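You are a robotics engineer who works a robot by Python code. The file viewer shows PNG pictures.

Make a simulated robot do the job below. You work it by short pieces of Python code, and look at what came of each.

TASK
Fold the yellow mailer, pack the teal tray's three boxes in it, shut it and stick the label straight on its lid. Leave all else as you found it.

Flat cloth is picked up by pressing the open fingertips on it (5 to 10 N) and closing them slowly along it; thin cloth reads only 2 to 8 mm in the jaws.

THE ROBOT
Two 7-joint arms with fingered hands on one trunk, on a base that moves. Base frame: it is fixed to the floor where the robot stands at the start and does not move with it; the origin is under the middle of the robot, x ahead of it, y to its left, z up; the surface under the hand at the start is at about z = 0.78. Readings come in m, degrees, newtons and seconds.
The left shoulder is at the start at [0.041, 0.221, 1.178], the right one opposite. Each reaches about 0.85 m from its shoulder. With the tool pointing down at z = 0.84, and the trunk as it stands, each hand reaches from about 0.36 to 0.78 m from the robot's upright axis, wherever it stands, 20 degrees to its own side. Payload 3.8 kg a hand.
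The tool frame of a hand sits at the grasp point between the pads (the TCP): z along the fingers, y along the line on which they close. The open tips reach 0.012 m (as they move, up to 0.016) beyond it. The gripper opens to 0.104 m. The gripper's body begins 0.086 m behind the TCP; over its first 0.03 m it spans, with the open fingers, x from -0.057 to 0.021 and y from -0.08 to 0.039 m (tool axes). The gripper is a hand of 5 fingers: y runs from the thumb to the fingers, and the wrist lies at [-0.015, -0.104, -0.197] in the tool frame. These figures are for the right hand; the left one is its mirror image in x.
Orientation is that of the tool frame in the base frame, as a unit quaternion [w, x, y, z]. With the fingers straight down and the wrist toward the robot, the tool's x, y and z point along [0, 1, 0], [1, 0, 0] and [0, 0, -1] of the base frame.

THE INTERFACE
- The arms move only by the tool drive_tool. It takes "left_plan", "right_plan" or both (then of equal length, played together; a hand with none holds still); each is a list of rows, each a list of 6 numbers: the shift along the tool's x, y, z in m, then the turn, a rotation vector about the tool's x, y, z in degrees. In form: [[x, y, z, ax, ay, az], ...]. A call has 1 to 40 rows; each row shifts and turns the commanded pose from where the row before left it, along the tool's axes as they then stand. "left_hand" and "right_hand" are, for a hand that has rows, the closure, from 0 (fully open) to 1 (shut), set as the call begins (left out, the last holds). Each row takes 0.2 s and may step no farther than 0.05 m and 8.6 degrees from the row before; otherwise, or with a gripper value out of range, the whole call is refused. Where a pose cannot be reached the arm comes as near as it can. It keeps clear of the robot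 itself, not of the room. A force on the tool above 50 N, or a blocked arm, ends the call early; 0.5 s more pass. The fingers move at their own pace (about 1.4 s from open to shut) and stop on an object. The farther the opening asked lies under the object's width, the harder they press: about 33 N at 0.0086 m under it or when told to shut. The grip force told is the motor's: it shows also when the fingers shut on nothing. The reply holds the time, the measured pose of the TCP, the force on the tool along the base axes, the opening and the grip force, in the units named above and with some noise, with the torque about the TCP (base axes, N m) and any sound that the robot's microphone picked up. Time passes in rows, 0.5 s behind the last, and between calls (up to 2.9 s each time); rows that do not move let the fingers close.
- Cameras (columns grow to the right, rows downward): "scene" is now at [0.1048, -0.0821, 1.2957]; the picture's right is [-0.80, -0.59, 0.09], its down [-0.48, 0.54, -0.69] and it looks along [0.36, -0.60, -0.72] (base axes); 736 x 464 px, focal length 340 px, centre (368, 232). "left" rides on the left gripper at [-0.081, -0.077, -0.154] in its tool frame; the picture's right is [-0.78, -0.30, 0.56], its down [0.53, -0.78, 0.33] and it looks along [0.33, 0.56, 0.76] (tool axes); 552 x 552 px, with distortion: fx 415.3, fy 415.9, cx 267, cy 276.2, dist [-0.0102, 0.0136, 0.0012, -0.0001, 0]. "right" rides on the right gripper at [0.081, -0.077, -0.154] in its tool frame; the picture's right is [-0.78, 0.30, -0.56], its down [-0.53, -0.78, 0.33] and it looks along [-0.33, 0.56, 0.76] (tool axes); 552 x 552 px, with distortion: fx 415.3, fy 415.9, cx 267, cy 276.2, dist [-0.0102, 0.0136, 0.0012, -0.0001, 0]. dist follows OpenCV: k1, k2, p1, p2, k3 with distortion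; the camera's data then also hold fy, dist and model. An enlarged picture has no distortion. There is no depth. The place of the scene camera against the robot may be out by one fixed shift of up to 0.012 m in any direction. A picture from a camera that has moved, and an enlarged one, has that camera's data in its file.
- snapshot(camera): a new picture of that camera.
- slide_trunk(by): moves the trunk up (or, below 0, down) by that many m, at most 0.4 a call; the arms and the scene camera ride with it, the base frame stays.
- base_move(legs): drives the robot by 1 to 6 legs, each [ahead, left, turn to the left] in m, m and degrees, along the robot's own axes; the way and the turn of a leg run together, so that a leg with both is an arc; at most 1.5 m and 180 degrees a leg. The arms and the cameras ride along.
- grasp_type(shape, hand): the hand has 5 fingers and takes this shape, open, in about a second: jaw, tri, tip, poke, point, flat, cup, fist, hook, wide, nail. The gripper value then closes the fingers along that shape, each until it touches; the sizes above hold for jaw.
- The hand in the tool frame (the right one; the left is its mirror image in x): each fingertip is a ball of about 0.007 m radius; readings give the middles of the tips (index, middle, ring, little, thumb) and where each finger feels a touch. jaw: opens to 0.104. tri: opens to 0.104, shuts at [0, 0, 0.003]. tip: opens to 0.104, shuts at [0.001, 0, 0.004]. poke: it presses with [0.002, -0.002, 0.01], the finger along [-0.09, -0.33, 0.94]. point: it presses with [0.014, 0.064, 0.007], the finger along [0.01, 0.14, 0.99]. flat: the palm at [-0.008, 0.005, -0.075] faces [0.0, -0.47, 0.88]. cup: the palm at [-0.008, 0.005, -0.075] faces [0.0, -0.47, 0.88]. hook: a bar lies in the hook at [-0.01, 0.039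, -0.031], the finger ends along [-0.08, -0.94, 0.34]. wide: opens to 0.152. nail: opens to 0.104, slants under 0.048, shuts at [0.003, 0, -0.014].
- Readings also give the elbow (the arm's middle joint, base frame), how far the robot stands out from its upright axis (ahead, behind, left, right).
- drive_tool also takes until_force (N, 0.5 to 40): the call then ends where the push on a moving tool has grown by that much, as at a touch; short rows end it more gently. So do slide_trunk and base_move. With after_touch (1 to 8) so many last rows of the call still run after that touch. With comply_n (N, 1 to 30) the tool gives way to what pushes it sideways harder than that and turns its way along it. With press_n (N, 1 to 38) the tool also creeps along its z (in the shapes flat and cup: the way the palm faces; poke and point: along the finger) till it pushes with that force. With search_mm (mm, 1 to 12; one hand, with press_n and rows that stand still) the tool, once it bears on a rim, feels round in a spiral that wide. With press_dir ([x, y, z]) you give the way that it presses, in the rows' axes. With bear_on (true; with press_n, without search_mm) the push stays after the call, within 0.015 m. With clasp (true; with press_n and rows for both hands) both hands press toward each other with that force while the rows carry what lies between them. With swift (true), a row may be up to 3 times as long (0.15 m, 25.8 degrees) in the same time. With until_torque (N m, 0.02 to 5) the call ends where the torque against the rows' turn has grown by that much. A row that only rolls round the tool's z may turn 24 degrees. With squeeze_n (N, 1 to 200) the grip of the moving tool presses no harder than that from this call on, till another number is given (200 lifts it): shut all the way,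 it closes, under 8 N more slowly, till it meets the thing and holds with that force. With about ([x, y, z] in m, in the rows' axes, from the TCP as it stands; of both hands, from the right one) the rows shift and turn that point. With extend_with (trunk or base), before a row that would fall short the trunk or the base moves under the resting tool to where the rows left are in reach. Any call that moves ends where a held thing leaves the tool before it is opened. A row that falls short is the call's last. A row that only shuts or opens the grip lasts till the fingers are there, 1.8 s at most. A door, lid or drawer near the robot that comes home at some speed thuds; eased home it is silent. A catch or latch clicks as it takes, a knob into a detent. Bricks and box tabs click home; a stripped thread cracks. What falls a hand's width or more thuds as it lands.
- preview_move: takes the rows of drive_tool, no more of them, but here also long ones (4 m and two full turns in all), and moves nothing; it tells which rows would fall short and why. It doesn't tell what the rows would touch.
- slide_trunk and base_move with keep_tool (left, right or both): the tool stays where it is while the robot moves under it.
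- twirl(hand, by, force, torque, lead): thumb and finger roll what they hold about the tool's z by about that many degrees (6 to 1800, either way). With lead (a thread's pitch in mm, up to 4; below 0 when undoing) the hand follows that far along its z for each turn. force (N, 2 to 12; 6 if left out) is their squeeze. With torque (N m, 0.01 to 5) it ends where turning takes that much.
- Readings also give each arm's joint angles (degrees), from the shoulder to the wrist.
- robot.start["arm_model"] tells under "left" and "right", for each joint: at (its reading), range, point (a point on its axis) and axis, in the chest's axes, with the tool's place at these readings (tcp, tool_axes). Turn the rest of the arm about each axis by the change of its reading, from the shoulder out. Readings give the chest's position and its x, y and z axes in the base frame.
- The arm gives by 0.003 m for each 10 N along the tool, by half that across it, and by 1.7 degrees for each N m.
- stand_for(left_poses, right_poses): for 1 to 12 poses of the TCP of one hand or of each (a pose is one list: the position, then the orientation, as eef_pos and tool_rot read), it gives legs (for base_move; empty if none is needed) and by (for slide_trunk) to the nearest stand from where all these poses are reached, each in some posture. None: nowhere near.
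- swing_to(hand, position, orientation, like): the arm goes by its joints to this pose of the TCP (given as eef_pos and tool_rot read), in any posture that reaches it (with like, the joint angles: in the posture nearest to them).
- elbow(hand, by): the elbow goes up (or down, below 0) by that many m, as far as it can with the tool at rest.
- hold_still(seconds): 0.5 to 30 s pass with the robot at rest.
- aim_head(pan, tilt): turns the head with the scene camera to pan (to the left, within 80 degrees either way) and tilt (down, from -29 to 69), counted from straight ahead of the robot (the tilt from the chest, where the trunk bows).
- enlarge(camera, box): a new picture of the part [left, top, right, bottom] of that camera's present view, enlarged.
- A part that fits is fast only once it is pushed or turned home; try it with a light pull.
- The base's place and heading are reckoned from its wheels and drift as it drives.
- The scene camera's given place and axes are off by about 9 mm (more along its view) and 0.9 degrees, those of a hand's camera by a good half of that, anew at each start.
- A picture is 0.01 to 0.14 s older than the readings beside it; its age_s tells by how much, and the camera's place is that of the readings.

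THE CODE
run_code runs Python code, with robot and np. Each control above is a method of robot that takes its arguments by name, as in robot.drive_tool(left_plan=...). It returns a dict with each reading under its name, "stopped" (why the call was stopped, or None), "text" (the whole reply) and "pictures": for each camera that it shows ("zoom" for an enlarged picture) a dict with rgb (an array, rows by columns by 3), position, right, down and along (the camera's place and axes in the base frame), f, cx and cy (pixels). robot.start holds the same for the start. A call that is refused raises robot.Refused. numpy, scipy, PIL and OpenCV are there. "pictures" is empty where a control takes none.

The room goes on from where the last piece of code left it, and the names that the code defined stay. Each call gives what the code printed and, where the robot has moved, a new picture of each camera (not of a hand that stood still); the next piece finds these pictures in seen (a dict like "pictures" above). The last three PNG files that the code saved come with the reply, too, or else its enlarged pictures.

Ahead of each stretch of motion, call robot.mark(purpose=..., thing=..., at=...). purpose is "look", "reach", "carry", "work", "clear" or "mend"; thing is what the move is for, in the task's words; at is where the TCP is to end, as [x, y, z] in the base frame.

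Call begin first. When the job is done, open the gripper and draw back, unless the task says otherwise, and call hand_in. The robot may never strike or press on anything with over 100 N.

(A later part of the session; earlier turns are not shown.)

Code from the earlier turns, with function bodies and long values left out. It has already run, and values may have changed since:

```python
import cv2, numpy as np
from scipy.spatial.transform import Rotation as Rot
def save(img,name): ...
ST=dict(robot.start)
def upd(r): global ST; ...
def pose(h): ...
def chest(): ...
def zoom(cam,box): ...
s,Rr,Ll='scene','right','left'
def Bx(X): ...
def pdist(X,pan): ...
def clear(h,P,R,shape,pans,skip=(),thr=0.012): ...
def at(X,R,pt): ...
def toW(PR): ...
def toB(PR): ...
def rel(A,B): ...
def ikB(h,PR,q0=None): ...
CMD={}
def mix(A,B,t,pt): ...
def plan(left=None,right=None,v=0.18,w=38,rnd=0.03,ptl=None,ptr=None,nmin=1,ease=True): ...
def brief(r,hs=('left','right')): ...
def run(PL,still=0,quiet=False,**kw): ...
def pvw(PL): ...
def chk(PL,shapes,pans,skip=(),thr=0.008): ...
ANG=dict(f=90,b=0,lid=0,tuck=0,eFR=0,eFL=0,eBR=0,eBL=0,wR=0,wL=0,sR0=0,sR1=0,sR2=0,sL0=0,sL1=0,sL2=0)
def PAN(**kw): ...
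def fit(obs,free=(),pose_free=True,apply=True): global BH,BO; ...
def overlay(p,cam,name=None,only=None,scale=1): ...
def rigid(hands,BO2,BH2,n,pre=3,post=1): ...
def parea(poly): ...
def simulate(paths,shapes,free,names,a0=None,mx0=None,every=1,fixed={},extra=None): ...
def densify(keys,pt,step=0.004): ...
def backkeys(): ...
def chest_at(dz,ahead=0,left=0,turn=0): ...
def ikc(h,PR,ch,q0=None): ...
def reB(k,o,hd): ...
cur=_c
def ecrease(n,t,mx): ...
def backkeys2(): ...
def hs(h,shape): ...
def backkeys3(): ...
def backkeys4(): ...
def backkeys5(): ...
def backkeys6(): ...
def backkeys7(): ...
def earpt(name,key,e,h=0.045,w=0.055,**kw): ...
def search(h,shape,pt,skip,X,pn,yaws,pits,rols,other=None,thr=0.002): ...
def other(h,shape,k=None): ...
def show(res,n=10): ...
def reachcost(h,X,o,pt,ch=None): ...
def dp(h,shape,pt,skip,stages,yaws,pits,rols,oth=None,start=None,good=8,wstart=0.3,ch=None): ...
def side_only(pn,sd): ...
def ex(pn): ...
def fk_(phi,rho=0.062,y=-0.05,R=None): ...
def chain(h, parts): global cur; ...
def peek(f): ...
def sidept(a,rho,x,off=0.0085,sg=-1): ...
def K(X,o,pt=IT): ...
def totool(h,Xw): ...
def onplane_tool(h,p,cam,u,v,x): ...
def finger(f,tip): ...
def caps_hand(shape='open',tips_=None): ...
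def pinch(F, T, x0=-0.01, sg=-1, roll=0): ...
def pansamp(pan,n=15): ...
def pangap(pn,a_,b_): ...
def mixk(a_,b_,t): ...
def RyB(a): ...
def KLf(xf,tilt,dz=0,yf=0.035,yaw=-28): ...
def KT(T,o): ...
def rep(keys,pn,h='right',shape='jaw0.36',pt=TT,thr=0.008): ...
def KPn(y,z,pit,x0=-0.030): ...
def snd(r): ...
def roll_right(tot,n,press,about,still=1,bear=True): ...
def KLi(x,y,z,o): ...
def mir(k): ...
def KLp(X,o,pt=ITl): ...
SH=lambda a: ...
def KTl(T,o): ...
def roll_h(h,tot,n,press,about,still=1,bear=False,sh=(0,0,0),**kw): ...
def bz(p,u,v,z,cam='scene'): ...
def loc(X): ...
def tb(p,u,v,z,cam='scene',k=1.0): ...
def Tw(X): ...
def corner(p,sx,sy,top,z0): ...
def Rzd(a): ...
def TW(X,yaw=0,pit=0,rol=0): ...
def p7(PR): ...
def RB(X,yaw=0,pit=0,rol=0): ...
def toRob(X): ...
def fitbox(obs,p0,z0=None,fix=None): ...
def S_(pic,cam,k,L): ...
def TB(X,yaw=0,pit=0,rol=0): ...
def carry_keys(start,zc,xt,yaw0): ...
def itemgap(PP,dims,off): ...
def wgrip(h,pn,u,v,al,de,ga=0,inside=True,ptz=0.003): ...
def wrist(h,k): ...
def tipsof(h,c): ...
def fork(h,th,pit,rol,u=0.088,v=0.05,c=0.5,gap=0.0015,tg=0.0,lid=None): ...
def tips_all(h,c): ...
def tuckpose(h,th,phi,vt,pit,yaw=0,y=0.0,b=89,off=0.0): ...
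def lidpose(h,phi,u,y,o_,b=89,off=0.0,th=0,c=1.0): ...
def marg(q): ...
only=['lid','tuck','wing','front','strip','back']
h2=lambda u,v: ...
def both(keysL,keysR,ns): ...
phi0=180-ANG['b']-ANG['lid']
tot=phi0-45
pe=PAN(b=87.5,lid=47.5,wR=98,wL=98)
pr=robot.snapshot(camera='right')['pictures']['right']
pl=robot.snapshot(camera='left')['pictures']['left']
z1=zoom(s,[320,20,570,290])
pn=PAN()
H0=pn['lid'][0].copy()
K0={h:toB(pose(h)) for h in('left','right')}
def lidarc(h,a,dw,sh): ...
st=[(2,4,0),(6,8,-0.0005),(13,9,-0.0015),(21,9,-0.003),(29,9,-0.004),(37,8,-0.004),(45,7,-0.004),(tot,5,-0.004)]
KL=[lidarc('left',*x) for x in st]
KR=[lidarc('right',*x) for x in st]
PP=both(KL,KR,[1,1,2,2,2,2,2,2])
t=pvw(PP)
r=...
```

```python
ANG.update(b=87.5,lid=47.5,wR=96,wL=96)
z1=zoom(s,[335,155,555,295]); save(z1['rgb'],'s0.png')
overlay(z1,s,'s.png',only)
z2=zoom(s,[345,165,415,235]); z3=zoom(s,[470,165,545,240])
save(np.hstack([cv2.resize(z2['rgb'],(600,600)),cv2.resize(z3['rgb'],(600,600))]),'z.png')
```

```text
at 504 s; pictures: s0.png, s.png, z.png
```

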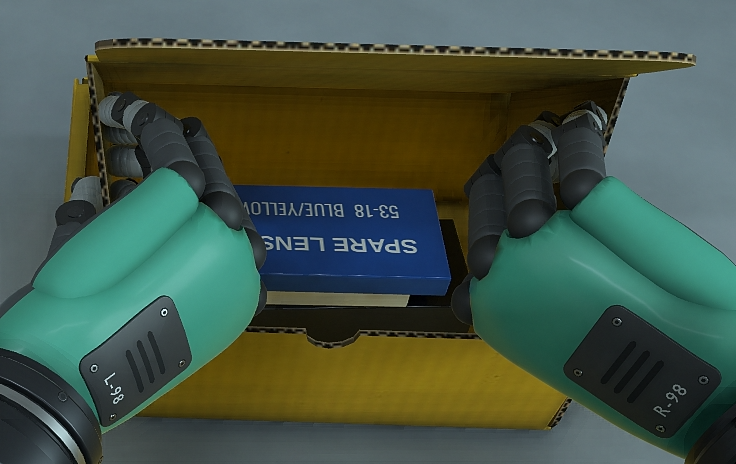

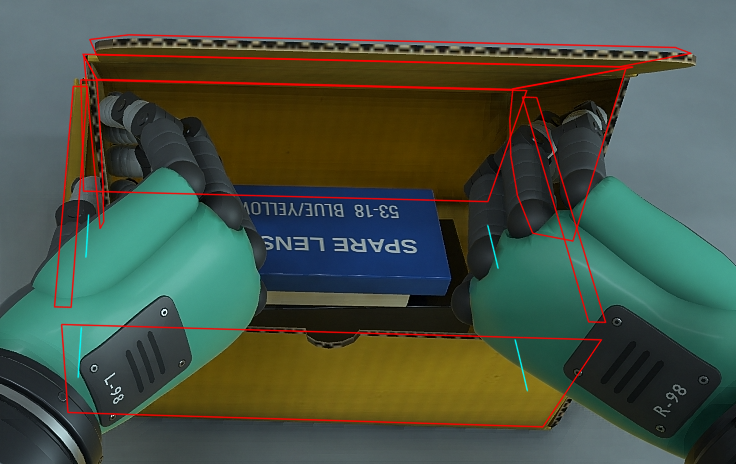

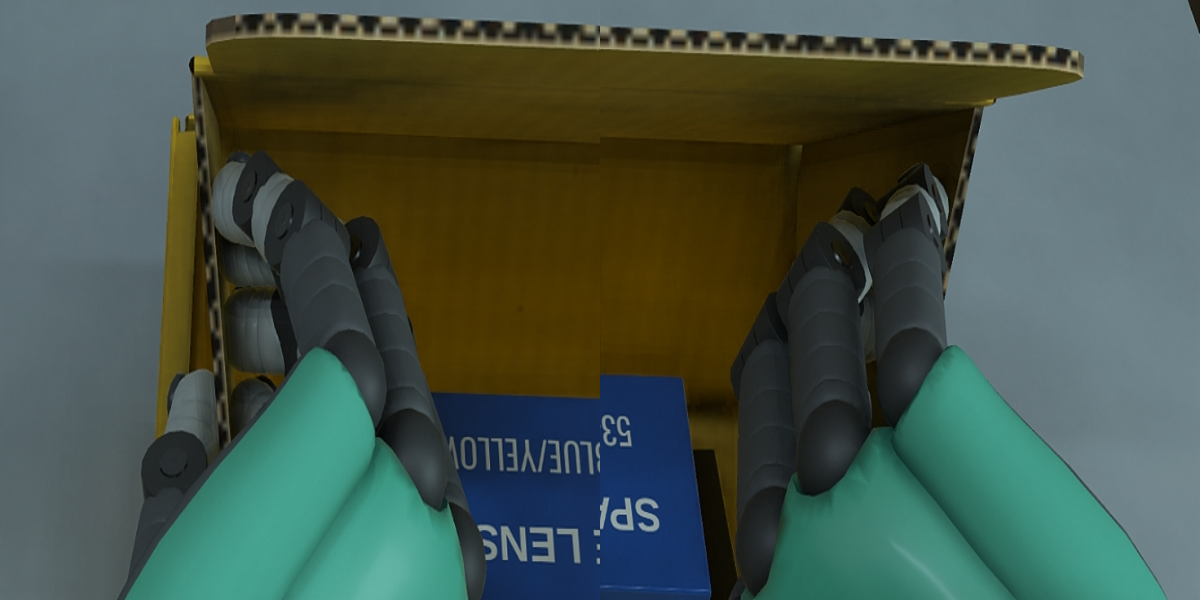

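```python
obs=[(z1,s,333,333,('front',0,.0778,0)),(z1,s,88,58,('lid',.103,.139,0)),(z1,s,636,75,('lid',-.103,.139,0)),(z1,s,400,49,('tuck',0,.072,0)),
     (seen['right'],Rr,295,135,('front',-.012,.0778,-1)),(seen['right'],Rr,241,413,('front',-.1145,.0778,-1)),(seen['left'],Ll,273,131,('front',.012,.0778,-1))]
fit(obs[:4],free=('lid',),apply=False)
ANG.update(b=87.5,lid=48.5,wR=90,wL=90)
PL_,RL_=toB(pose('left')); PR_,RR_=toB(pose('right')); print(RL_[:,2],RR_[:,2])
kT,_=tuckpose('left',0,44,0.069,20,y=-0.008,b=87.5,off=0.02); kP,_,part=lidpose('right',44,0.058,0.0,(75,25,0),b=87.5,off=0.02); print(kT[0],kP[0],part)
kl=[(PL_-0.052*RL_[:,2]+[0,0.002,0.003],RL_),(np.array([-0.135,0.08,0.935]),mix((PL_,RL_),kT,0.25,np.zeros(3))[1]),(np.array([-0.135,0.03,1.02]),mix((PL_,RL_),kT,0.75,np.zeros(3))[1]),kT]
kr=[(PR_-0.052*RR_[:,2]+[0,-0.002,0.003],RR_),(np.array([-0.085,-0.165,0.915]),mix((PR_,RR_),kP,0.15,np.zeros(3))[1]),(np.array([0.02,-0.16,0.965]),mix((PR_,RR_),kP,0.7,np.zeros(3))[1]),(kP[0]+[0.005,-0.04,0.02],kP[1]),kP]
CMD.clear()
PP=plan(left=kl,right=kr,v=0.16,w=38,rnd=0.025)
print(pvw(PP)); print(chk({h:v for h,v in PP.items()},{'left':'jaw0.58','right':'jaw0.58'},PAN(),thr=0.012))
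for i in range(0,len(PP['left']),2): print(i,[list(clear(h,*toB(PP[h][i]),'jaw0.58',PAN(),thr=0.03).items())[:2] for h in PP])
```

```text
moved [-0.5 -1.7] turn -0.68 {'lid': 48.2} res mm [0.5 0.7 0.4 0.9]
[ 0.9595  0.1745 -0.2213] [ 0.9639 -0.1501 -0.2198]
[-0.0627 -0.002   1.025 ] [0.0553 0.0062 0.9252] t3
17 rows: left hand would fall short: row 8, 9, 10, 11, 12 (row 8: the arm would meet the robot's body; short by 0.014 m and 6.0 degrees; another posture of the arm reaches the last pose; with extend_with the robot looks for a place from which the rows are in reach)
near: {'l:t3-wingL': (-1, 0), 'l:t2-wingL': (0, 0), 'r:t3-wingR': (1, 0), 'r:t2-wingR': (2, 0), 'l:t3-tuck': (6, 16), 'l:l3-lid': (7, 0), 'l:l3-tuck': (7, 0), 'r:l3-lid': (7, 0), 'r:l3-tuck': (7, 0), 'l:l2-tuck': (10, 0), 'r:l2-tuck': (10, 0), 'r:t3-lid': (10, 16), 'r:r3-lid': (11, 0), 'r:m1-tuck': (11, 6), 'l:r3-lid': (12, 0)} gap: (40, 'm1', 'm1', 1)
0 [[('t3-wingL', -1), ('t2-wingL', 0)], [('t3-wingR', 1), ('t2-wingR', 2)]]
2 [[('l3-tuck', 26), ('t3-wingL', 26)], [('l3-tuck', 24), ('l2-tuck', 27)]]
4 [[], []]
6 [[], [('m1-tuck', 11), ('m2-tuck', 14)]]
8 [[('r3-tuck', 23), ('m2-tuck', 23)], [('i2-lid', 19), ('i2-wingR', 20)]]
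10 [[('m3-tuck', 24), ('r3-tuck', 27)], []]
12 [[('i3-tuck', 23), ('m3-tuck', 24)], [('t3-lid', 24), ('t3-wingR', 24)]]
14 [[('i3-tuck', 21), ('m3-tuck', 23)], [('t3-lid', 23)]]
16 [[('t3-tuck', 6), ('t2-tuck', 23)], [('t3-lid', 10), ('t2-lid', 17)]]
at 504 s; pictures: scene
```

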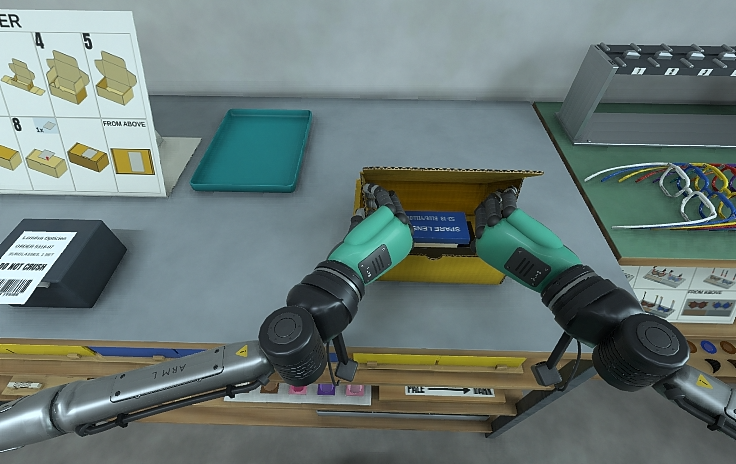

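```python
fit(obs[:4],free=('lid',)); CMD.clear()
PL_,RL_=toB(pose('left')); PR_,RR_=toB(pose('right'))
Z3=np.zeros(3)
kl=[(PL_-0.045*RL_[:,2]+[0,0.002,0.003],RL_),(np.array([-0.085,0.16,0.92]),mix((PL_,RL_),kT,0.15,Z3)[1]),(np.array([-0.07,0.15,1.02]),mix((PL_,RL_),kT,0.6,Z3)[1]),(kT[0]+[0.0,0.04,0.012],mix((PL_,RL_),kT,0.95,Z3)[1]),kT]
kr=[(PR_-0.045*RR_[:,2]+[0,-0.002,0.003],RR_),(np.array([-0.08,-0.17,0.91]),mix((PR_,RR_),kP,0.15,Z3)[1]),(np.array([0.02,-0.16,0.965]),mix((PR_,RR_),kP,0.7,Z3)[1]),(kP[0]+[0.005,-0.04,0.02],kP[1]),kP]
PP=plan(left=kl,right=kr,v=0.18,w=38,rnd=0.025)
print(pvw(PP)); print(chk({h:v for h,v in PP.items()},{'left':'jaw0.58','right':'jaw0.58'},PAN(),thr=0.012))
TS=[(0,44,.069,20),(15,43,.069,24),(35,42,.068,30),(55,40,.067,38),(78,38,.063,45),(98,35,.054,52),(107,27,.044,55)]
for yaw in (0,15,-15):
    ks=[toW(tuckpose('left',*x,yaw=yaw,y=-0.008,b=88)[0]) for x in TS]
    print(yaw,pvw({'left':PP['left']+ks}))
```

```text
moved [-0.5 -1.7] turn -0.68 {'lid': 48.2} res mm [0.5 0.7 0.4 0.9]
16 rows: left hand would fall short: row 5, 6, 7, 8, 9 (row 5: joint 4 at its end (1 is at the shoulder); short by 0.006 m and 2.0 degrees; another posture of the arm reaches the last pose; with extend_with the robot looks for a place from which the rows are in reach)
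near: {'l:t3-wingL': (-1, 0), 'r:t3-wingR': (-1, 0), 'r:t2-wingR': (1, 0), 'l:t2-wingL': (3, 0), 'l:t3-tuck': (6, 15), 'r:l3-lid': (7, 0), 'r:l3-tuck': (7, 0), 'l:l3-lid': (9, 0), 'l:l3-tuck': (9, 0), 'r:t3-lid': (10, 15), 'r:l2-tuck': (11, 0), 'r:r3-lid': (12, 0)} gap: (43, 'm1', 'm1', 0)
0 23 rows: left hand would fall short: row 5, 6, 7, 8, 9 (row 5: joint 4 at its end (1 is at the shoulder); short by 0.006 m and 2.0 degrees; another posture of the arm reaches the last pose; with extend_with the robot looks for a place from which the rows are in reach)
15 23 rows: left hand would fall short: row 5, 6, 7, 8, 9, 10, 11 (row 5: joint 4 at its end (1 is at the shoulder); short by 0.006 m and 2.0 degrees; another posture of the arm reaches the last pose; with extend_with the robot looks for a place from which the rows are in reach)
-15 23 rows: left hand would fall short: row 5, 6, 7, 8, 9, 10, 11, 17, 18 (row 5: joint 4 at its end (1 is at the shoulder); short by 0.006 m and 2.0 degrees; another posture of the arm reaches the last pose; with extend_with the robot looks for a place from which the rows are in reach)
at 504 s; pictures: scene
```

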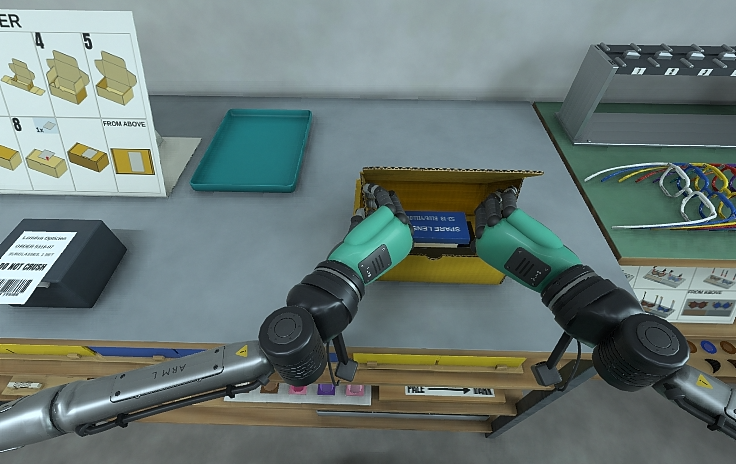

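```python
S_L=Bx(chest()[0]+chest()[1]@np.array([0.04,0.221,0])); print(S_L)
rng=np.random.default_rng(0); k0=(PL_-0.045*RL_[:,2]+[0,0.002,0.003],RL_); res=[]
Xs,rs,ns=hs('left','jaw0.58'); pn=PAN(); pk=[pn[k] for k in('tuck','lid','wingL','front','stripL')]
def evalp(keys):
    D=[k0]
    for a,b in zip([k0]+keys[:-1],keys): D+=[mix(a,b,t,Z3) for t in (0.25,0.5,0.75,1)]
    L=min(np.linalg.norm(wrist('left',k)-S_L) for k in D); wx=min(wrist('left',k)[0] for k in D)
    c=min(min((pdist(k[0]+Xs[::3]@k[1].T,p_)-rs[::3]).min() for p_ in pk) for k in D[1:-1])
    ln=sum(np.linalg.norm(a[0]-b[0])+0.002*np.linalg.norm(rel(a,b)[3:]) for a,b in zip(D[:-1],D[1:]))
    return L,wx,c,ln
for i in range(500):
    ks=[]
    for t,c0 in((0.3,[-0.095,0.13,0.925]),(0.7,[-0.085,0.11,1.02])):
        R=Rot.from_rotvec(rng.normal(0,0.25,3)).as_matrix()@mix(k0,kT,t+rng.normal(0,0.1),Z3)[1]; ks.append((np.array(c0)+rng.normal(0,1,3)*[0.015,0.03,0.015],R))
    L,wx,c,ln=evalp(ks+[kT]); res.append((ln+20*max(0,0.27-L)+20*max(0,0.014-c)+5*max(0,-0.29-wx),L,wx,c,ln,ks))
res.sort(key=lambda x:x[0])
for x in res[:4]:
    PP=plan(left=[k0]+x[5]+[kT],right=kr,v=0.18,w=38,rnd=0.025); print(np.round(x[:5],3),[k[0].round(3) for k in x[5]],pvw(PP)[:110],chk(PP,{'left':'jaw0.58','right':'jaw0.58'},PAN(),thr=0.006))
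```

```text
[-0.4652  0.2986  1.1307]
[ 0.694  0.284 -0.298  0.01   0.577] [array([-0.106,  0.158,  0.934]), array([-0.082,  0.12 ,  1.041])] 20 rows: every row is in reach near: {'l:t3-wingL': (-1, 0), 'r:t2-wingR': (0, 0), 'r:t3-wingR': (0, 0), 'l:t2-wingL': (3, 0), 'r:l3-lid': (6, 0)} gap: (43, 'm1', 'm1', 1)
[ 0.743  0.266 -0.297  0.009  0.541] [array([-0.094,  0.139,  0.911]), array([-0.086,  0.134,  1.018])] 19 rows: every row is in reach near: {'l:t3-wingL': (-1, 0), 'r:t2-wingR': (0, 0), 'r:t3-wingR': (0, 0), 'l:t2-wingL': (3, 0)} gap: (44, 'm1', 'm1', 0)
[ 0.783  0.303 -0.293  0.006  0.606] [array([-0.073,  0.174,  0.923]), array([-0.101,  0.145,  1.029])] 19 rows: left hand would fall short: row 14, 15 (row 14: the arm would meet the robot's body; short by 0.004 m near: {'l:t3-wingL': (-1, 0), 'r:t2-wingR': (0, 0), 'r:t3-wingR': (0, 0), 'l:t2-wingL': (3, 0)} gap: (44, 'm1', 'm1', 0)
[ 0.802  0.306 -0.292 -0.006  0.398] [array([-0.071,  0.097,  0.93 ]), array([-0.053,  0.07 ,  1.034])] 16 rows: every row is in reach near: {'l:l2-tuck': (-11, 5), 'l:i1-tuck': (-11, 6), 'l:r2-tuck': (-9, 5), 'l:t3-tuck': (-9, 8), 'l:l3-tuck': (-8, 5), 'l:r1-tuck': (-8, 5), 'l:i3-tuck': (-8, 6), 'l:i2-tuck': (-8, 6), 'l:r3-tuck': (-7, 5), 'l:m1-tuck': (-3, 5), 'l:m2-tuck': (-2, 5), 'l:t3-wingL': (-1, 0), 'r:t3-wingR': (-1, 0), 'l:m3-tuck': (0, 5), 'r:t2-wingR': (1, 0), 'l:t2-wingL': (3, 0), 'l:l1-tuck': (3, 5)} gap: (43, 'm1', 'm1', 0)
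at 504 s; pictures: scene
```

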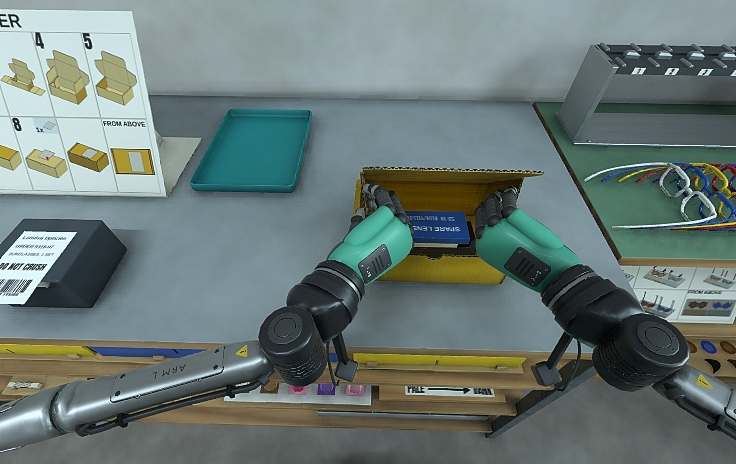

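```python
ksL=res[0][5]
robot.mark(purpose='clear',thing='mailer lid wings',at=toW(k0)[0].tolist())
r=upd(robot.drive_tool(left_plan=[[0]*6],right_plan=[[0]*6],left_hand=0.58,right_hand=0.58)); brief(r)
PP=plan(left=[k0],right=[kr[0]],v=0.12,nmin=2); r=run(PP)
z1=zoom(s,[335,125,565,295]); overlay(z1,s,'s.png',only)
```

```text
t=505.3 stop=None
 l tcp[-0.0239  0.087   0.8897] idx[-0.0135  0.0596  0.8906] thb[-0.0287  0.1165  0.8819] F[ 0.4 -0.2 -0.6] w=0.0438 g=0.1 q=[37, 38, -72, 124, -46, -49, 12]
 r tcp[-0.0202 -0.0843  0.8885] idx[-0.0112 -0.0555  0.8879] thb[-0.023  -0.1135  0.8811] F[ 0.2  0.1 -0.1] w=0.0440 g=0.2 q=[-8, 58, -20, 132, -52, -20, 22]
  >left_mean force: [-0.43, 0.12, 0.6]
  >right_mean force: [0.01, -0.19, 0.35]
  >left joints allow a turn about the tool's z of: [190.0, -140.0]
  >right joints allow a turn about the tool's z of: [10.0, -200.0]
t=506.4 stop=None
 l tcp[-0.0656  0.0795  0.8997] idx[-0.0552  0.0521  0.9006] thb[-0.0695  0.1083  0.8923] F[-1.   0.1  0.4] w=0.0435 g=0.0 q=[33, 39, -74, 131, -48, -54, 8]
 r tcp[-0.0639 -0.0829  0.9023] idx[-0.0549 -0.0541  0.9015] thb[-0.0664 -0.1121  0.8951] F[0.  0.  0.2] w=0.0433 g=0.0 q=[-20, 61, -14, 141, -58, -23, 26]
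  >left joints allow a turn about the tool's z of: [180.0, -150.0]
  >right joints allow a turn about the tool's z of: [10.0, -10.0]
at 506 s; pictures: scene, right, left, s.png
```

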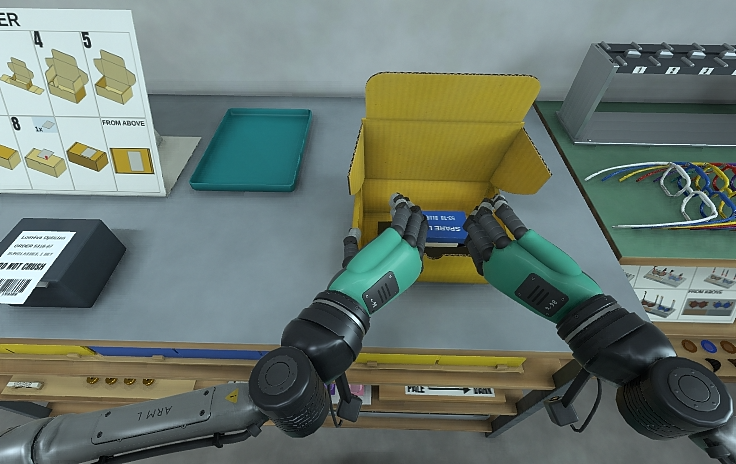

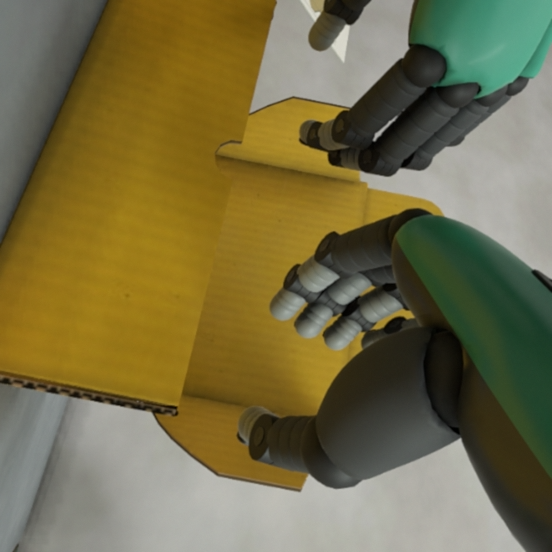

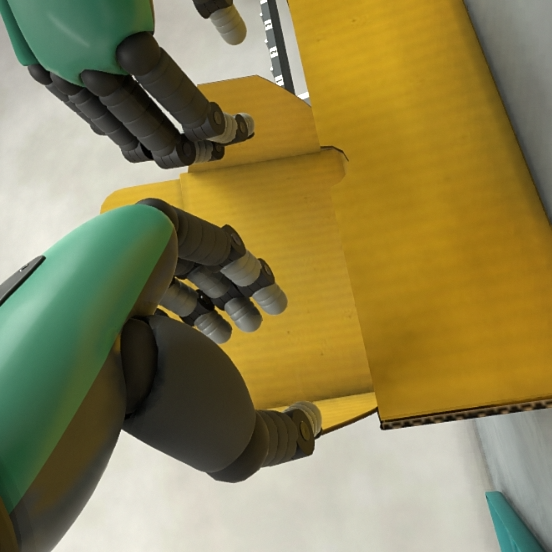

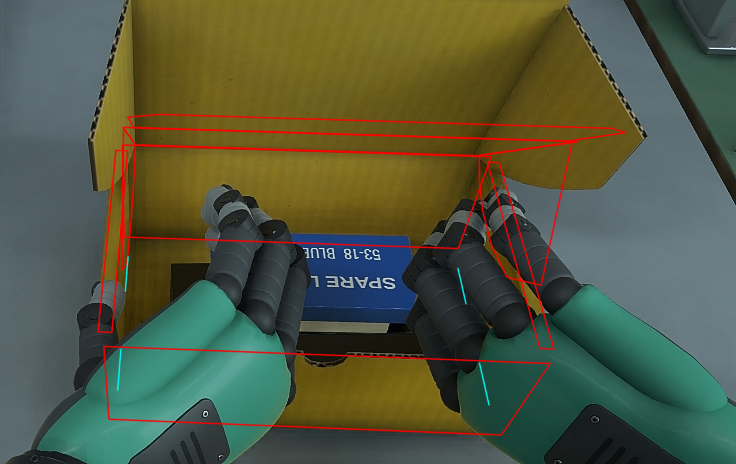

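```python
pr,pl=seen['right'],seen['left']
z1=zoom(s,[325,55,575,295]); save(z1['rgb'],'s.png')
save(cv2.resize(pr['rgb'],None,fx=2,fy=2,interpolation=cv2.INTER_CUBIC),'r.png'); save(cv2.resize(pl['rgb'],None,fx=2,fy=2,interpolation=cv2.INTER_CUBIC),'l.png')
```

```text
at 506 s; pictures: s.png, r.png, l.png
```

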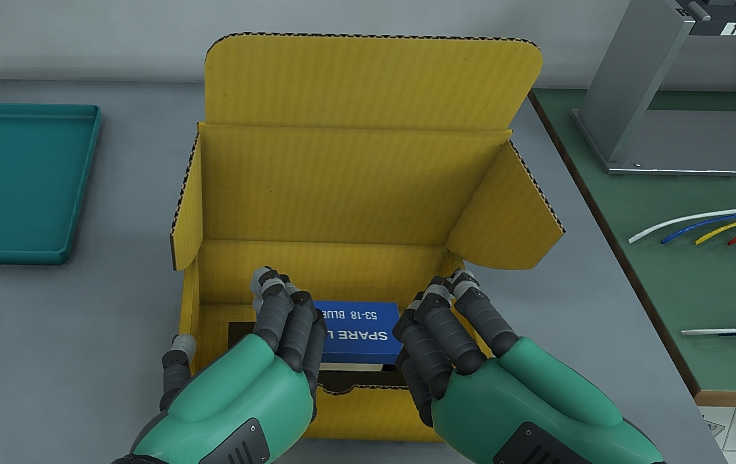

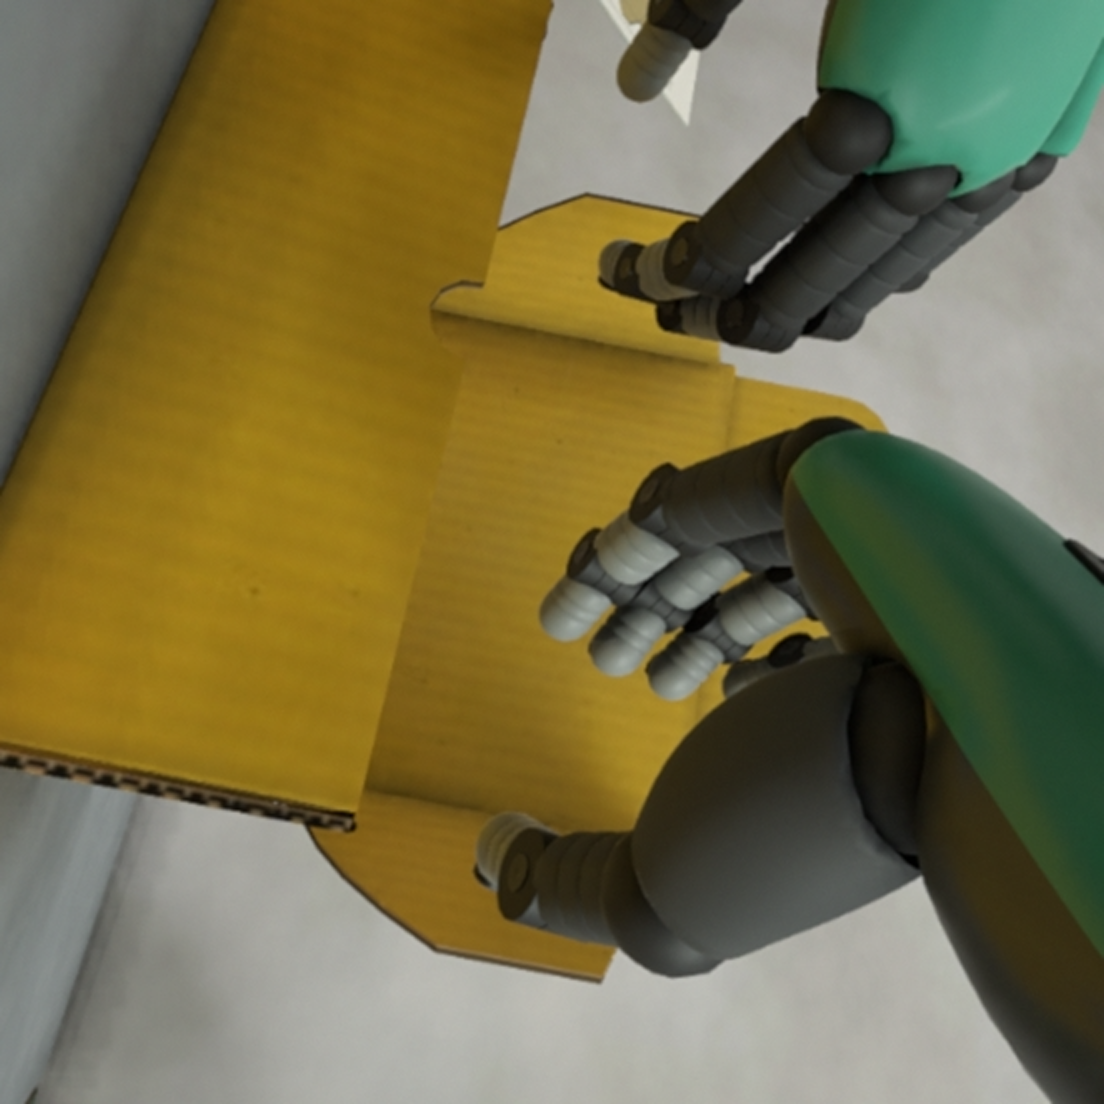

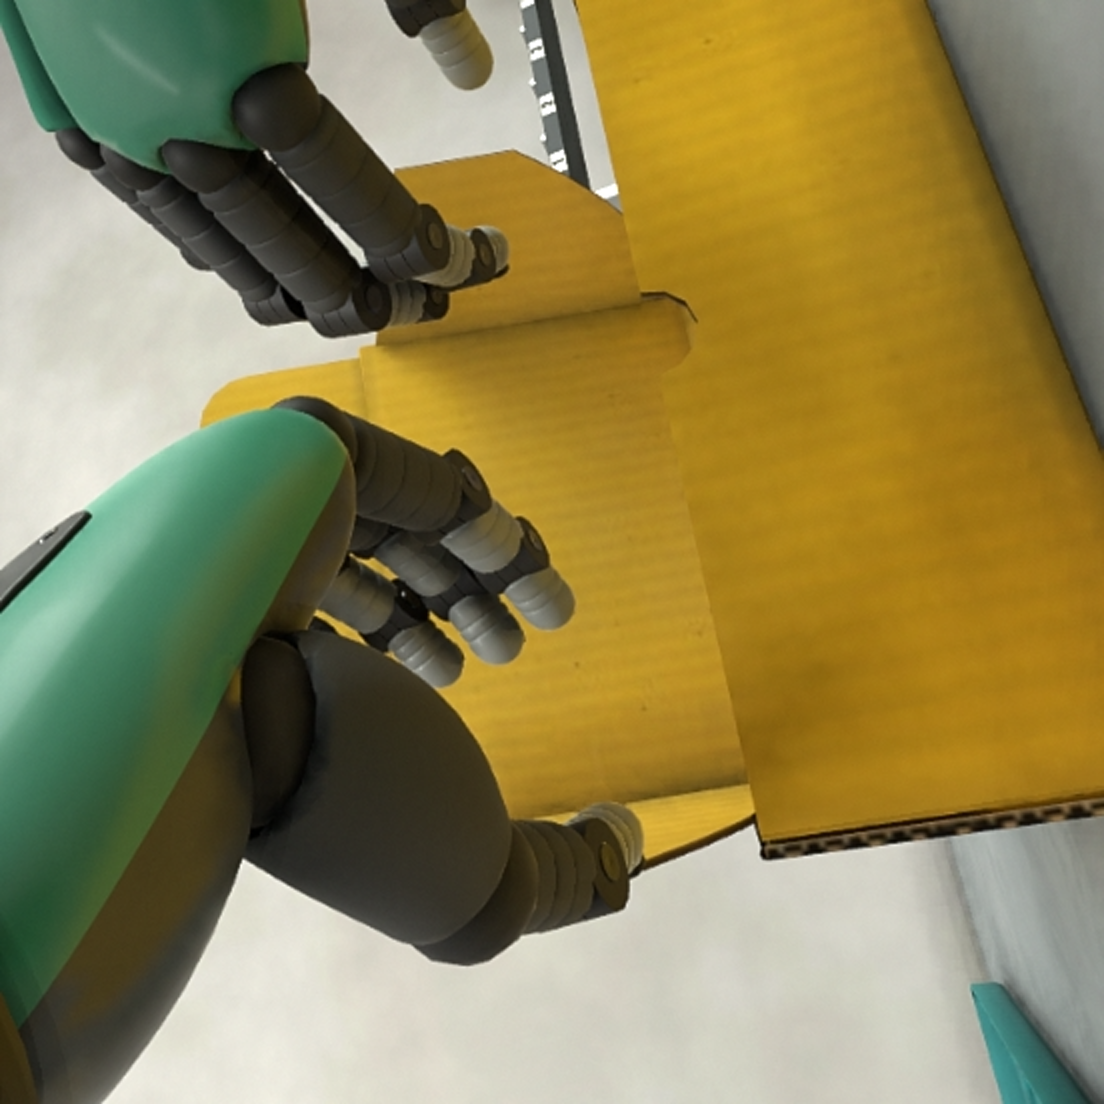

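```python
ANG.update(b=86,lid=22,wR=55,wL=60)
obs=[(pr,Rr,*h2(587,196),('wingL',.063,.068,1)),(pr,Rr,*h2(735,365),('lid',.103,.139,1)),(pr,Rr,*h2(436,947),('wingR',.063,.068,1)),(pr,Rr,*h2(602,979),('wingR',.11,.068,1)),
     (pl,Ll,*h2(513,151),('wingR',.063,.068,1)),(pl,Ll,*h2(395,170),('wingR',.11,.068,1)),(pl,Ll,*h2(360,347),('lid',-.103,.139,1)),
     (z1,s,337,389,('front',0,.0778,0)),(z1,s,198,124,('lid',.103,.139,0)),(z1,s,511,131,('lid',-.103,.139,0)),(z1,s,564,232,('wingR',.11,.068,0)),(z1,s,171,234,('wingL',.11,.068,0)),(z1,s,374,36,('tuck',0,.072,0)),(z1,s,203,239,('lid',.103,0,1)),(z1,s,446,247,('lid',-.103,0,1))]
fit(obs,free=('lid','wR','wL','b'))
overlay(pr,Rr,'r.png',only,scale=1.5); overlay(pl,Ll,'l.png',only,scale=1.5); overlay(z1,s,'s.png',only)
```

```text
moved [-2.1  0.7] turn 0.13 {'lid': 20.8, 'wR': 54.2, 'wL': 77.3, 'b': 85.7} res mm [0.2 2.1 1.  1.1 0.8 0.6 3.  0.2 0.3 0.6 2.1 1.3 2.5 0.9 1.3]
at 506 s; pictures: r.png, l.png, s.png
```

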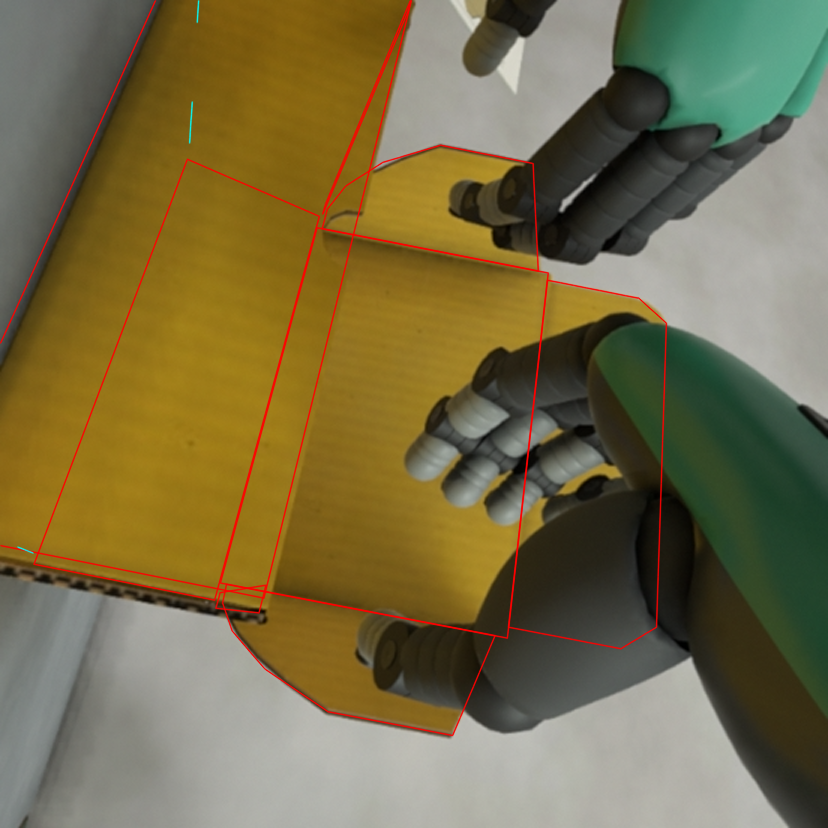

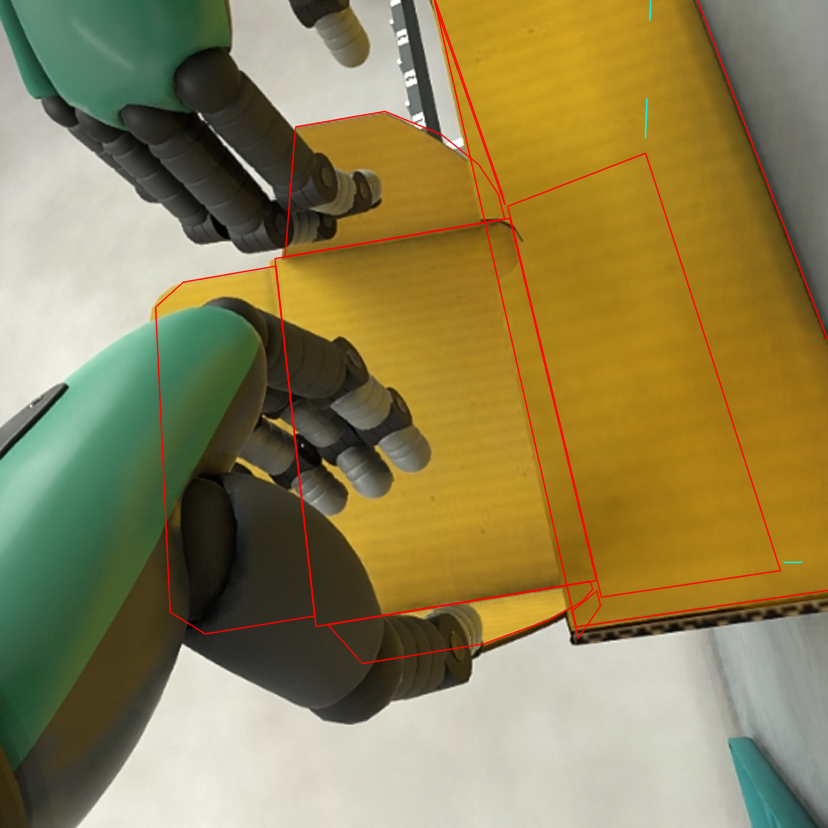

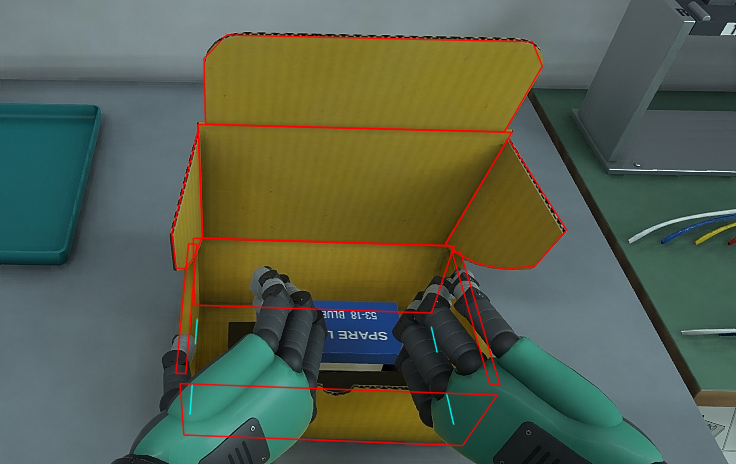

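```python
def corner_R(h,pn,be,ga):
    o,ey,eu,n,_=pn['lid']; inw=ey*(1 if h=='right' else -1); b_,g_=np.radians(be),np.radians(ga)
    a=np.cos(g_)*inw-np.sin(g_)*eu
    zt=np.cos(b_)*a+np.sin(b_)*n; yt=np.sin(b_)*a-np.cos(b_)*n
    return np.c_[np.cross(yt,zt),yt,zt]
def corner(h,pn,be,ga,u,v,c,off=0.0):
    o,e1,e2,n,_=pn['wing'+h[0].upper()]
    return at(o+u*e1+v*e2-(0.0095+off)*n,corner_R(h,pn,be,ga),tipsof(h,c))
def fgap(h,k,pn,c):
    Xs,rs,ns=hs(h,'jaw%.2f'%c); m=np.array([x[0] in 'imrl' for x in ns]); A=k[0]+Xs[m]@k[1].T; o,ey,eu,n,_=pn['lid']
    ins=abs((A-o)@ey)<0.103; d=-((A-o)@n)-0.0015-rs[m]; d[~ins]=9; i=d.argmin(); return d[i],ns[m][i],(A[i]-o)@eu,(A[i]-o)@ey
CC=0.55
for be,ga in [(15,0),(25,0),(25,20),(35,0),(35,25),(20,35)]:
    pn=PAN(wR=101,wL=101); vs=np.arange(0.02,0.066,0.0005); v=vs[np.argmin([abs(fgap('right',corner('right',pn,be,ga,0.10,v,CC),pn,CC)[0]) for v in vs])]
    k=corner('right',pn,be,ga,0.10,v,CC); print(be,ga,'v %.3f'%v,fgap('right',k,pn,CC),clear('right',*k,'jaw0.55',pn,thr=0.005))
    for h in('right','left'):
        t='   '+h[0]; q=[40,25,-10,100,40,-70,40]
        for lid,w in((21,55),(21,101),(52,101),(67,90)):
            p2=PAN(wR=w,wL=w,lid=lid); k=corner(h,p2,be,ga,0.10,v,CC); q,e,_=ikB(h,k,q); t+=' %s e%s wz%.2f |'%(q.astype(int).tolist(),e,wrist(h,k)[2])
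        print(t)
```

```text
15 0 v 0.050 (np.float64(-0.00024485111381111063), np.str_('i3'), np.float64(0.10600000000000007), np.float64(-0.08550467952382612)) {'m3-lid': 0, 'i3-lid': 0, 't3-wingR': 0, 'r3-lid': 2}
   r [37, 11, 26, 72, 94, -94, -4] e0.0 wz0.92 | [32, 6, 24, 80, 93, -92, -2] e0.0 wz0.92 | [29, 3, 29, 76, 100, -100, -37] e0.0 wz0.86 | [30, 4, 30, 69, 103, -107, -55] e0.0 wz0.84 |
   l [32, -2, 9, 81, 88, -78, -3] e0.0 wz0.92 | [29, -5, 6, 86, 85, -75, -2] e0.0 wz0.92 | [24, -9, 10, 82, 95, -83, -41] e0.0 wz0.86 | [25, -8, 12, 77, 99, -90, -60] e0.0 wz0.84 |
25 0 v 0.046 (np.float64(-0.00022979787394552913), np.str_('i3'), np.float64(0.10600000000000001), np.float64(-0.07631124152542129)) {'m3-lid': 0, 'i3-lid': 0, 't3-wingR': 0, 'r3-lid': 3}
   r [45, 13, 22, 61, 93, -102, -7] e0.0 wz0.94 | [40, 9, 21, 70, 92, -99, -5] e0.0 wz0.93 | [33, 6, 25, 74, 97, -104, -36] e0.0 wz0.89 | [32, 7, 26, 71, 98, -108, -54] e0.0 wz0.87 |
   l [41, -1, 8, 71, 88, -86, -5] e0.0 wz0.94 | [37, -4, 5, 75, 86, -84, -4] e0.0 wz0.93 | [30, -6, 7, 80, 91, -88, -38] e0.0 wz0.89 | [28, -5, 8, 78, 93, -92, -55] e0.0 wz0.87 |
25 20 v 0.046 (np.float64(-0.00022979787394551525), np.str_('i3'), np.float64(0.09628992181885841), np.float64(-0.07590746652504357)) {'m3-lid': 0, 'i3-lid': 0, 't3-wingR': 0, 'r3-lid': 3}
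   r [40, 20, 14, 77, 85, -95, 0] e0.0 wz1.01 | [36, 17, 13, 84, 84, -93, 3] e0.0 wz1.00 | [22, 9, 21, 95, 89, -89, -30] e0.0 wz0.94 | [19, 6, 25, 93, 93, -90, -50] e0.0 wz0.91 |
   l [39, 8, -3, 85, 77, -80, 8] e0.0 wz1.01 | [36, 5, -6, 89, 74, -77, 10] e0.0 wz1.00 | [21, 3, -2, 100, 80, -69, -26] e0.0 wz0.94 | [16, 1, 0, 99, 86, -69, -48] e0.0 wz0.91 |
35 0 v 0.040 (np.float64(7.897523852561442e-05), np.str_('i3'), np.float64(0.10600000000000008), np.float64(-0.06832990288659467)) {'m3-lid': 0, 'i3-lid': 0, 't3-wingR': 0, 'r3-lid': 3}
   r [55, 15, 18, 47, 89, -109, -12] e0.0 wz0.95 | [49, 11, 18, 57, 89, -107, -9] e0.0 wz0.94 | [39, 8, 21, 70, 92, -109, -36] e0.0 wz0.93 | [36, 9, 22, 72, 93, -111, -52] e0.0 wz0.91 |
   l [50, -1, 7, 57, 86, -95, -8] e0.0 wz0.95 | [46, -4, 5, 63, 85, -92, -7] e0.0 wz0.94 | [36, -4, 5, 75, 86, -93, -35] e0.0 wz0.93 | [33, -4, 5, 78, 87, -94, -51] e0.0 wz0.91 |
35 25 v 0.040 (np.float64(7.897523852561615e-05), np.str_('i3'), np.float64(0.09002977654832944), np.float64(-0.06921008023532989)) {'m3-lid': 0, 'i3-lid': 0, 't3-wingR': 0, 'r3-lid': 3}
   r [48, 21, 7, 69, 82, -101, -1] e0.0 wz1.03 | [44, 19, 7, 76, 81, -99, 3] e0.0 wz1.03 | [26, 14, 16, 96, 83, -91, -24] e0.0 wz0.99 | [20, 11, 20, 98, 86, -88, -43] e0.0 wz0.95 |
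   l [48, 8, -7, 76, 75, -88, 8] e0.0 wz1.03 | [46, 6, -9, 80, 73, -86, 11] e0.0 wz1.03 | [27, 7, -7, 100, 73, -73, -16] e0.0 wz0.99 | [19, 6, -5, 103, 77, -68, -36] e0.0 wz0.95 |
20 35 v 0.048 (np.float64(-1.9965606780534065e-05), np.str_('i3'), np.float64(0.09204416713510677), np.float64(-0.08143924334066957)) {'m3-lid': 0, 'i3-lid': 0, 't3-wingR': 0, 'r3-lid': 3, 'r3-wingR': 3}
   r [34, 25, 10, 91, 78, -87, 7] e0.0 wz1.05 | [31, 23, 8, 98, 75, -85, 11] e0.0 wz1.04 | [11, 11, 19, 110, 82, -73, -26] e0.0 wz0.96 | [7, 5, 24, 107, 90, -73, -50] e0.0 wz0.91 |
   l [38, 15, -11, 97, 66, -74, 20] e0.0 wz1.05 | [36, 13, -14, 101, 62, -72, 24] e0.0 wz1.04 | [14, 14, -12, 114, 67, -49, -11] e0.0 wz0.96 | [6, 10, -8, 112, 82, -44, -43] e0.0 wz0.91 |
at 506 s; pictures: none, as the robot has not moved
```

```python
BE,GA,UU=30,28,0.10
pn=PAN(wR=103,wL=103); vs=np.arange(0.02,0.066,0.0005); VV=vs[np.argmin([abs(fgap('right',corner('right',pn,BE,GA,UU,v,CC),pn,CC)[0]-0.001) for v in vs])]; print(VV)
CMD.clear()
aR=corner('right',PAN(),BE,GA,UU,VV,CC,off=0.018); aL=corner('left',PAN(),BE,GA,UU,VV,CC,off=0.018)
print(aR[0],aL[0],clear('right',*aR,'jaw0.55',PAN(),thr=0.025),clear('left',*aL,'jaw0.55',PAN(),thr=0.025))
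ks={}
for h,a in(('left',aL),('right',aR)):
    sg=1 if h=='left' else -1; k_=toB(cur(h)); print(h,np.linalg.norm(rel(k_,a)[3:]))
    ks[h]=[(np.array([-0.07,sg*0.17,0.915]),mix(k_,a,0.2,Z3)[1]),(np.array([-0.015,sg*0.215,0.95]),mix(k_,a,0.7,Z3)[1]),a]
PP=plan(left=ks['left'],right=ks['right'],v=0.18,w=42,rnd=0.03)
print(pvw(PP)); print(chk(PP,{'left':'jaw0.55','right':'jaw0.55'},PAN(),thr=0.018))
for h in PP:
    q=ST[h+'_joint angles']
    for k in PP[h][::3]:
        q,e,_=ikB(h,toB(k),q); print(h[0],q.astype(int).tolist(),e,wrist(h,toB(k)).round(2))
```

```text
0.04150000000000002
[ 0.0611 -0.1372  0.951 ] [0.0449 0.1266 0.9462] {'t3-wingR': 18} {'i3-lid': 10, 'i3-wingL': 10, 'm3-lid': 13, 'm3-wingL': 13, 't3-wingL': 18, 'r3-lid': 22, 'r3-wingL': 22, 'i2-lid': 24, 'i2-wingL': 24}
left 132.73518696052662
right 134.2583925409178
18 rows: left hand would fall short: row 5 (row 5: joint 4 at its end (1 is at the shoulder); short by 0.012 m and 8.0 degrees; another posture of the arm reaches the last pose; with extend_with the robot looks for a place from which the rows are in reach)
near: {'l:i3-lid': (9, 16), 'l:i3-wingL': (9, 16), 'l:m3-lid': (13, 17), 'l:m3-wingL': (13, 17), 'r:m2-wingR': (17, 6)} gap: (61, 'm1', 'm1', 0)
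l [33, 41, -72, 133, -44, -54, 9] 0.0 [-0.27  0.16  0.94]
l [34, 58, -59, 141, -16, -47, 21] 14.6 [-0.26  0.24  1.  ]
l [44, 69, -51, 140, 24, -41, 25] 0.0 [-0.21  0.29  1.05]
l [50, 69, -46, 128, 66, -38, 13] 0.0 [-0.14  0.33  1.08]
l [52, 60, -42, 112, 93, -47, 6] 0.0 [-0.07  0.36  1.08]
l [57, 44, -45, 93, 103, -55, 11] 0.0 [0.   0.34 1.05]
r [-25, 63, -8, 141, -57, -22, 31] 2.8 [-0.27 -0.17  0.94]
r [-63, 70, 43, 141, -23, -8, 39] 5.8 [-0.25 -0.24  1.  ]
r [-49, 68, 47, 134, 87, -23, -41] 0.0 [-0.2  -0.29  1.05]
r [-42, 79, 46, 119, 116, -36, -40] 0.0 [-0.14 -0.34  1.08]
r [-48, 96, 48, 100, 146, -44, -41] 0.0 [-0.07 -0.37  1.08]
r [-63, 112, 57, 85, 161, -50, -28] 6.7 [ 0.01 -0.35  1.06]
at 506 s; pictures: scene
```

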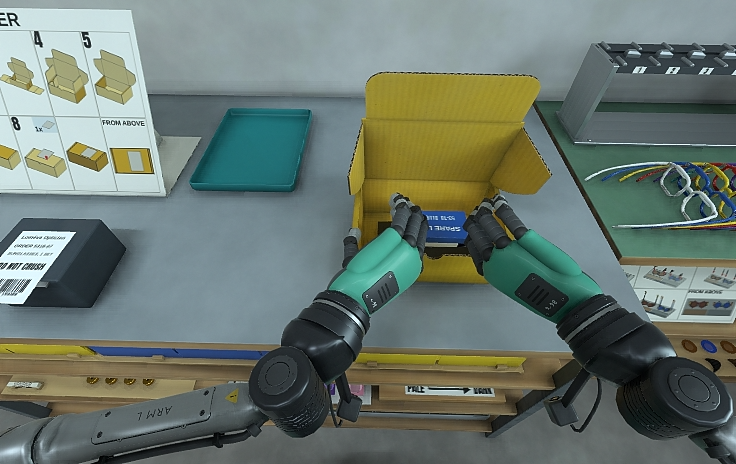

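```python
for h,a in(('left',aL),('right',aR)):
    sg=1 if h=='left' else -1; k_=toB(cur(h))
    ks[h]=[(np.array([-0.05,sg*(0.165 if h=='left' else 0.19),0.905]),mix(k_,a,0.25,Z3)[1]),(np.array([0.005,sg*(0.19 if h=='left' else 0.21),0.945]),mix(k_,a,0.75,Z3)[1]),a]
PP=plan(left=ks['left'],right=ks['right'],v=0.18,w=42,rnd=0.03)
t=pvw(PP); c_=chk(PP,{'left':'jaw0.55','right':'jaw0.55'},PAN(),thr=0.018); print(t,c_)
if 'every row' in t and '(-' not in c_:
    robot.mark(purpose='mend',thing='mailer lid wings',at=toW(aR)[0].tolist())
    r=run(PP,left_hand=CC,right_hand=CC)
```

```text
18 rows: every row is in reach near: {'l:m2-wingL': (6, 4), 'l:r2-wingL': (8, 3), 'l:r3-wingL': (9, 3), 'l:m3-wingL': (9, 4), 'l:i3-wingL': (9, 16), 'l:i3-lid': (9, 16), 'l:i2-wingL': (12, 6), 'l:m3-lid': (13, 17), 'r:m2-wingR': (14, 5), 'r:r2-wingR': (16, 4), 'r:m3-wingR': (16, 5), 'r:i2-wingR': (16, 7), 'r:r3-wingR': (17, 3), 'l:m1-wingL': (17, 5)} gap: (58, 'm1', 'm1', 0)
t=513.0 stop=None
 l tcp[0.043  0.1236 0.9472] idx[0.0667 0.1039 0.9512] thb[0.0141 0.1343 0.9453] F[-0.3 -0.2  0.9] w=0.0459 g=0.1 q=[62, 40, -50, 85, 111, -54, 12]
 r tcp[ 0.0629 -0.1362  0.9491] idx[ 0.0863 -0.1172  0.9521] thb[ 0.0333 -0.1483  0.9474] F[ 0.1 -0.7 -0.5] w=0.0463 g=0.0 q=[50, 42, -18, 71, 107, -81, -1]
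  >left joints allow a turn about the tool's z of: [70.0, -130.0]
  >right joints allow a turn about the tool's z of: [120.0, -50.0]
at 513 s; pictures: scene, right, left
```

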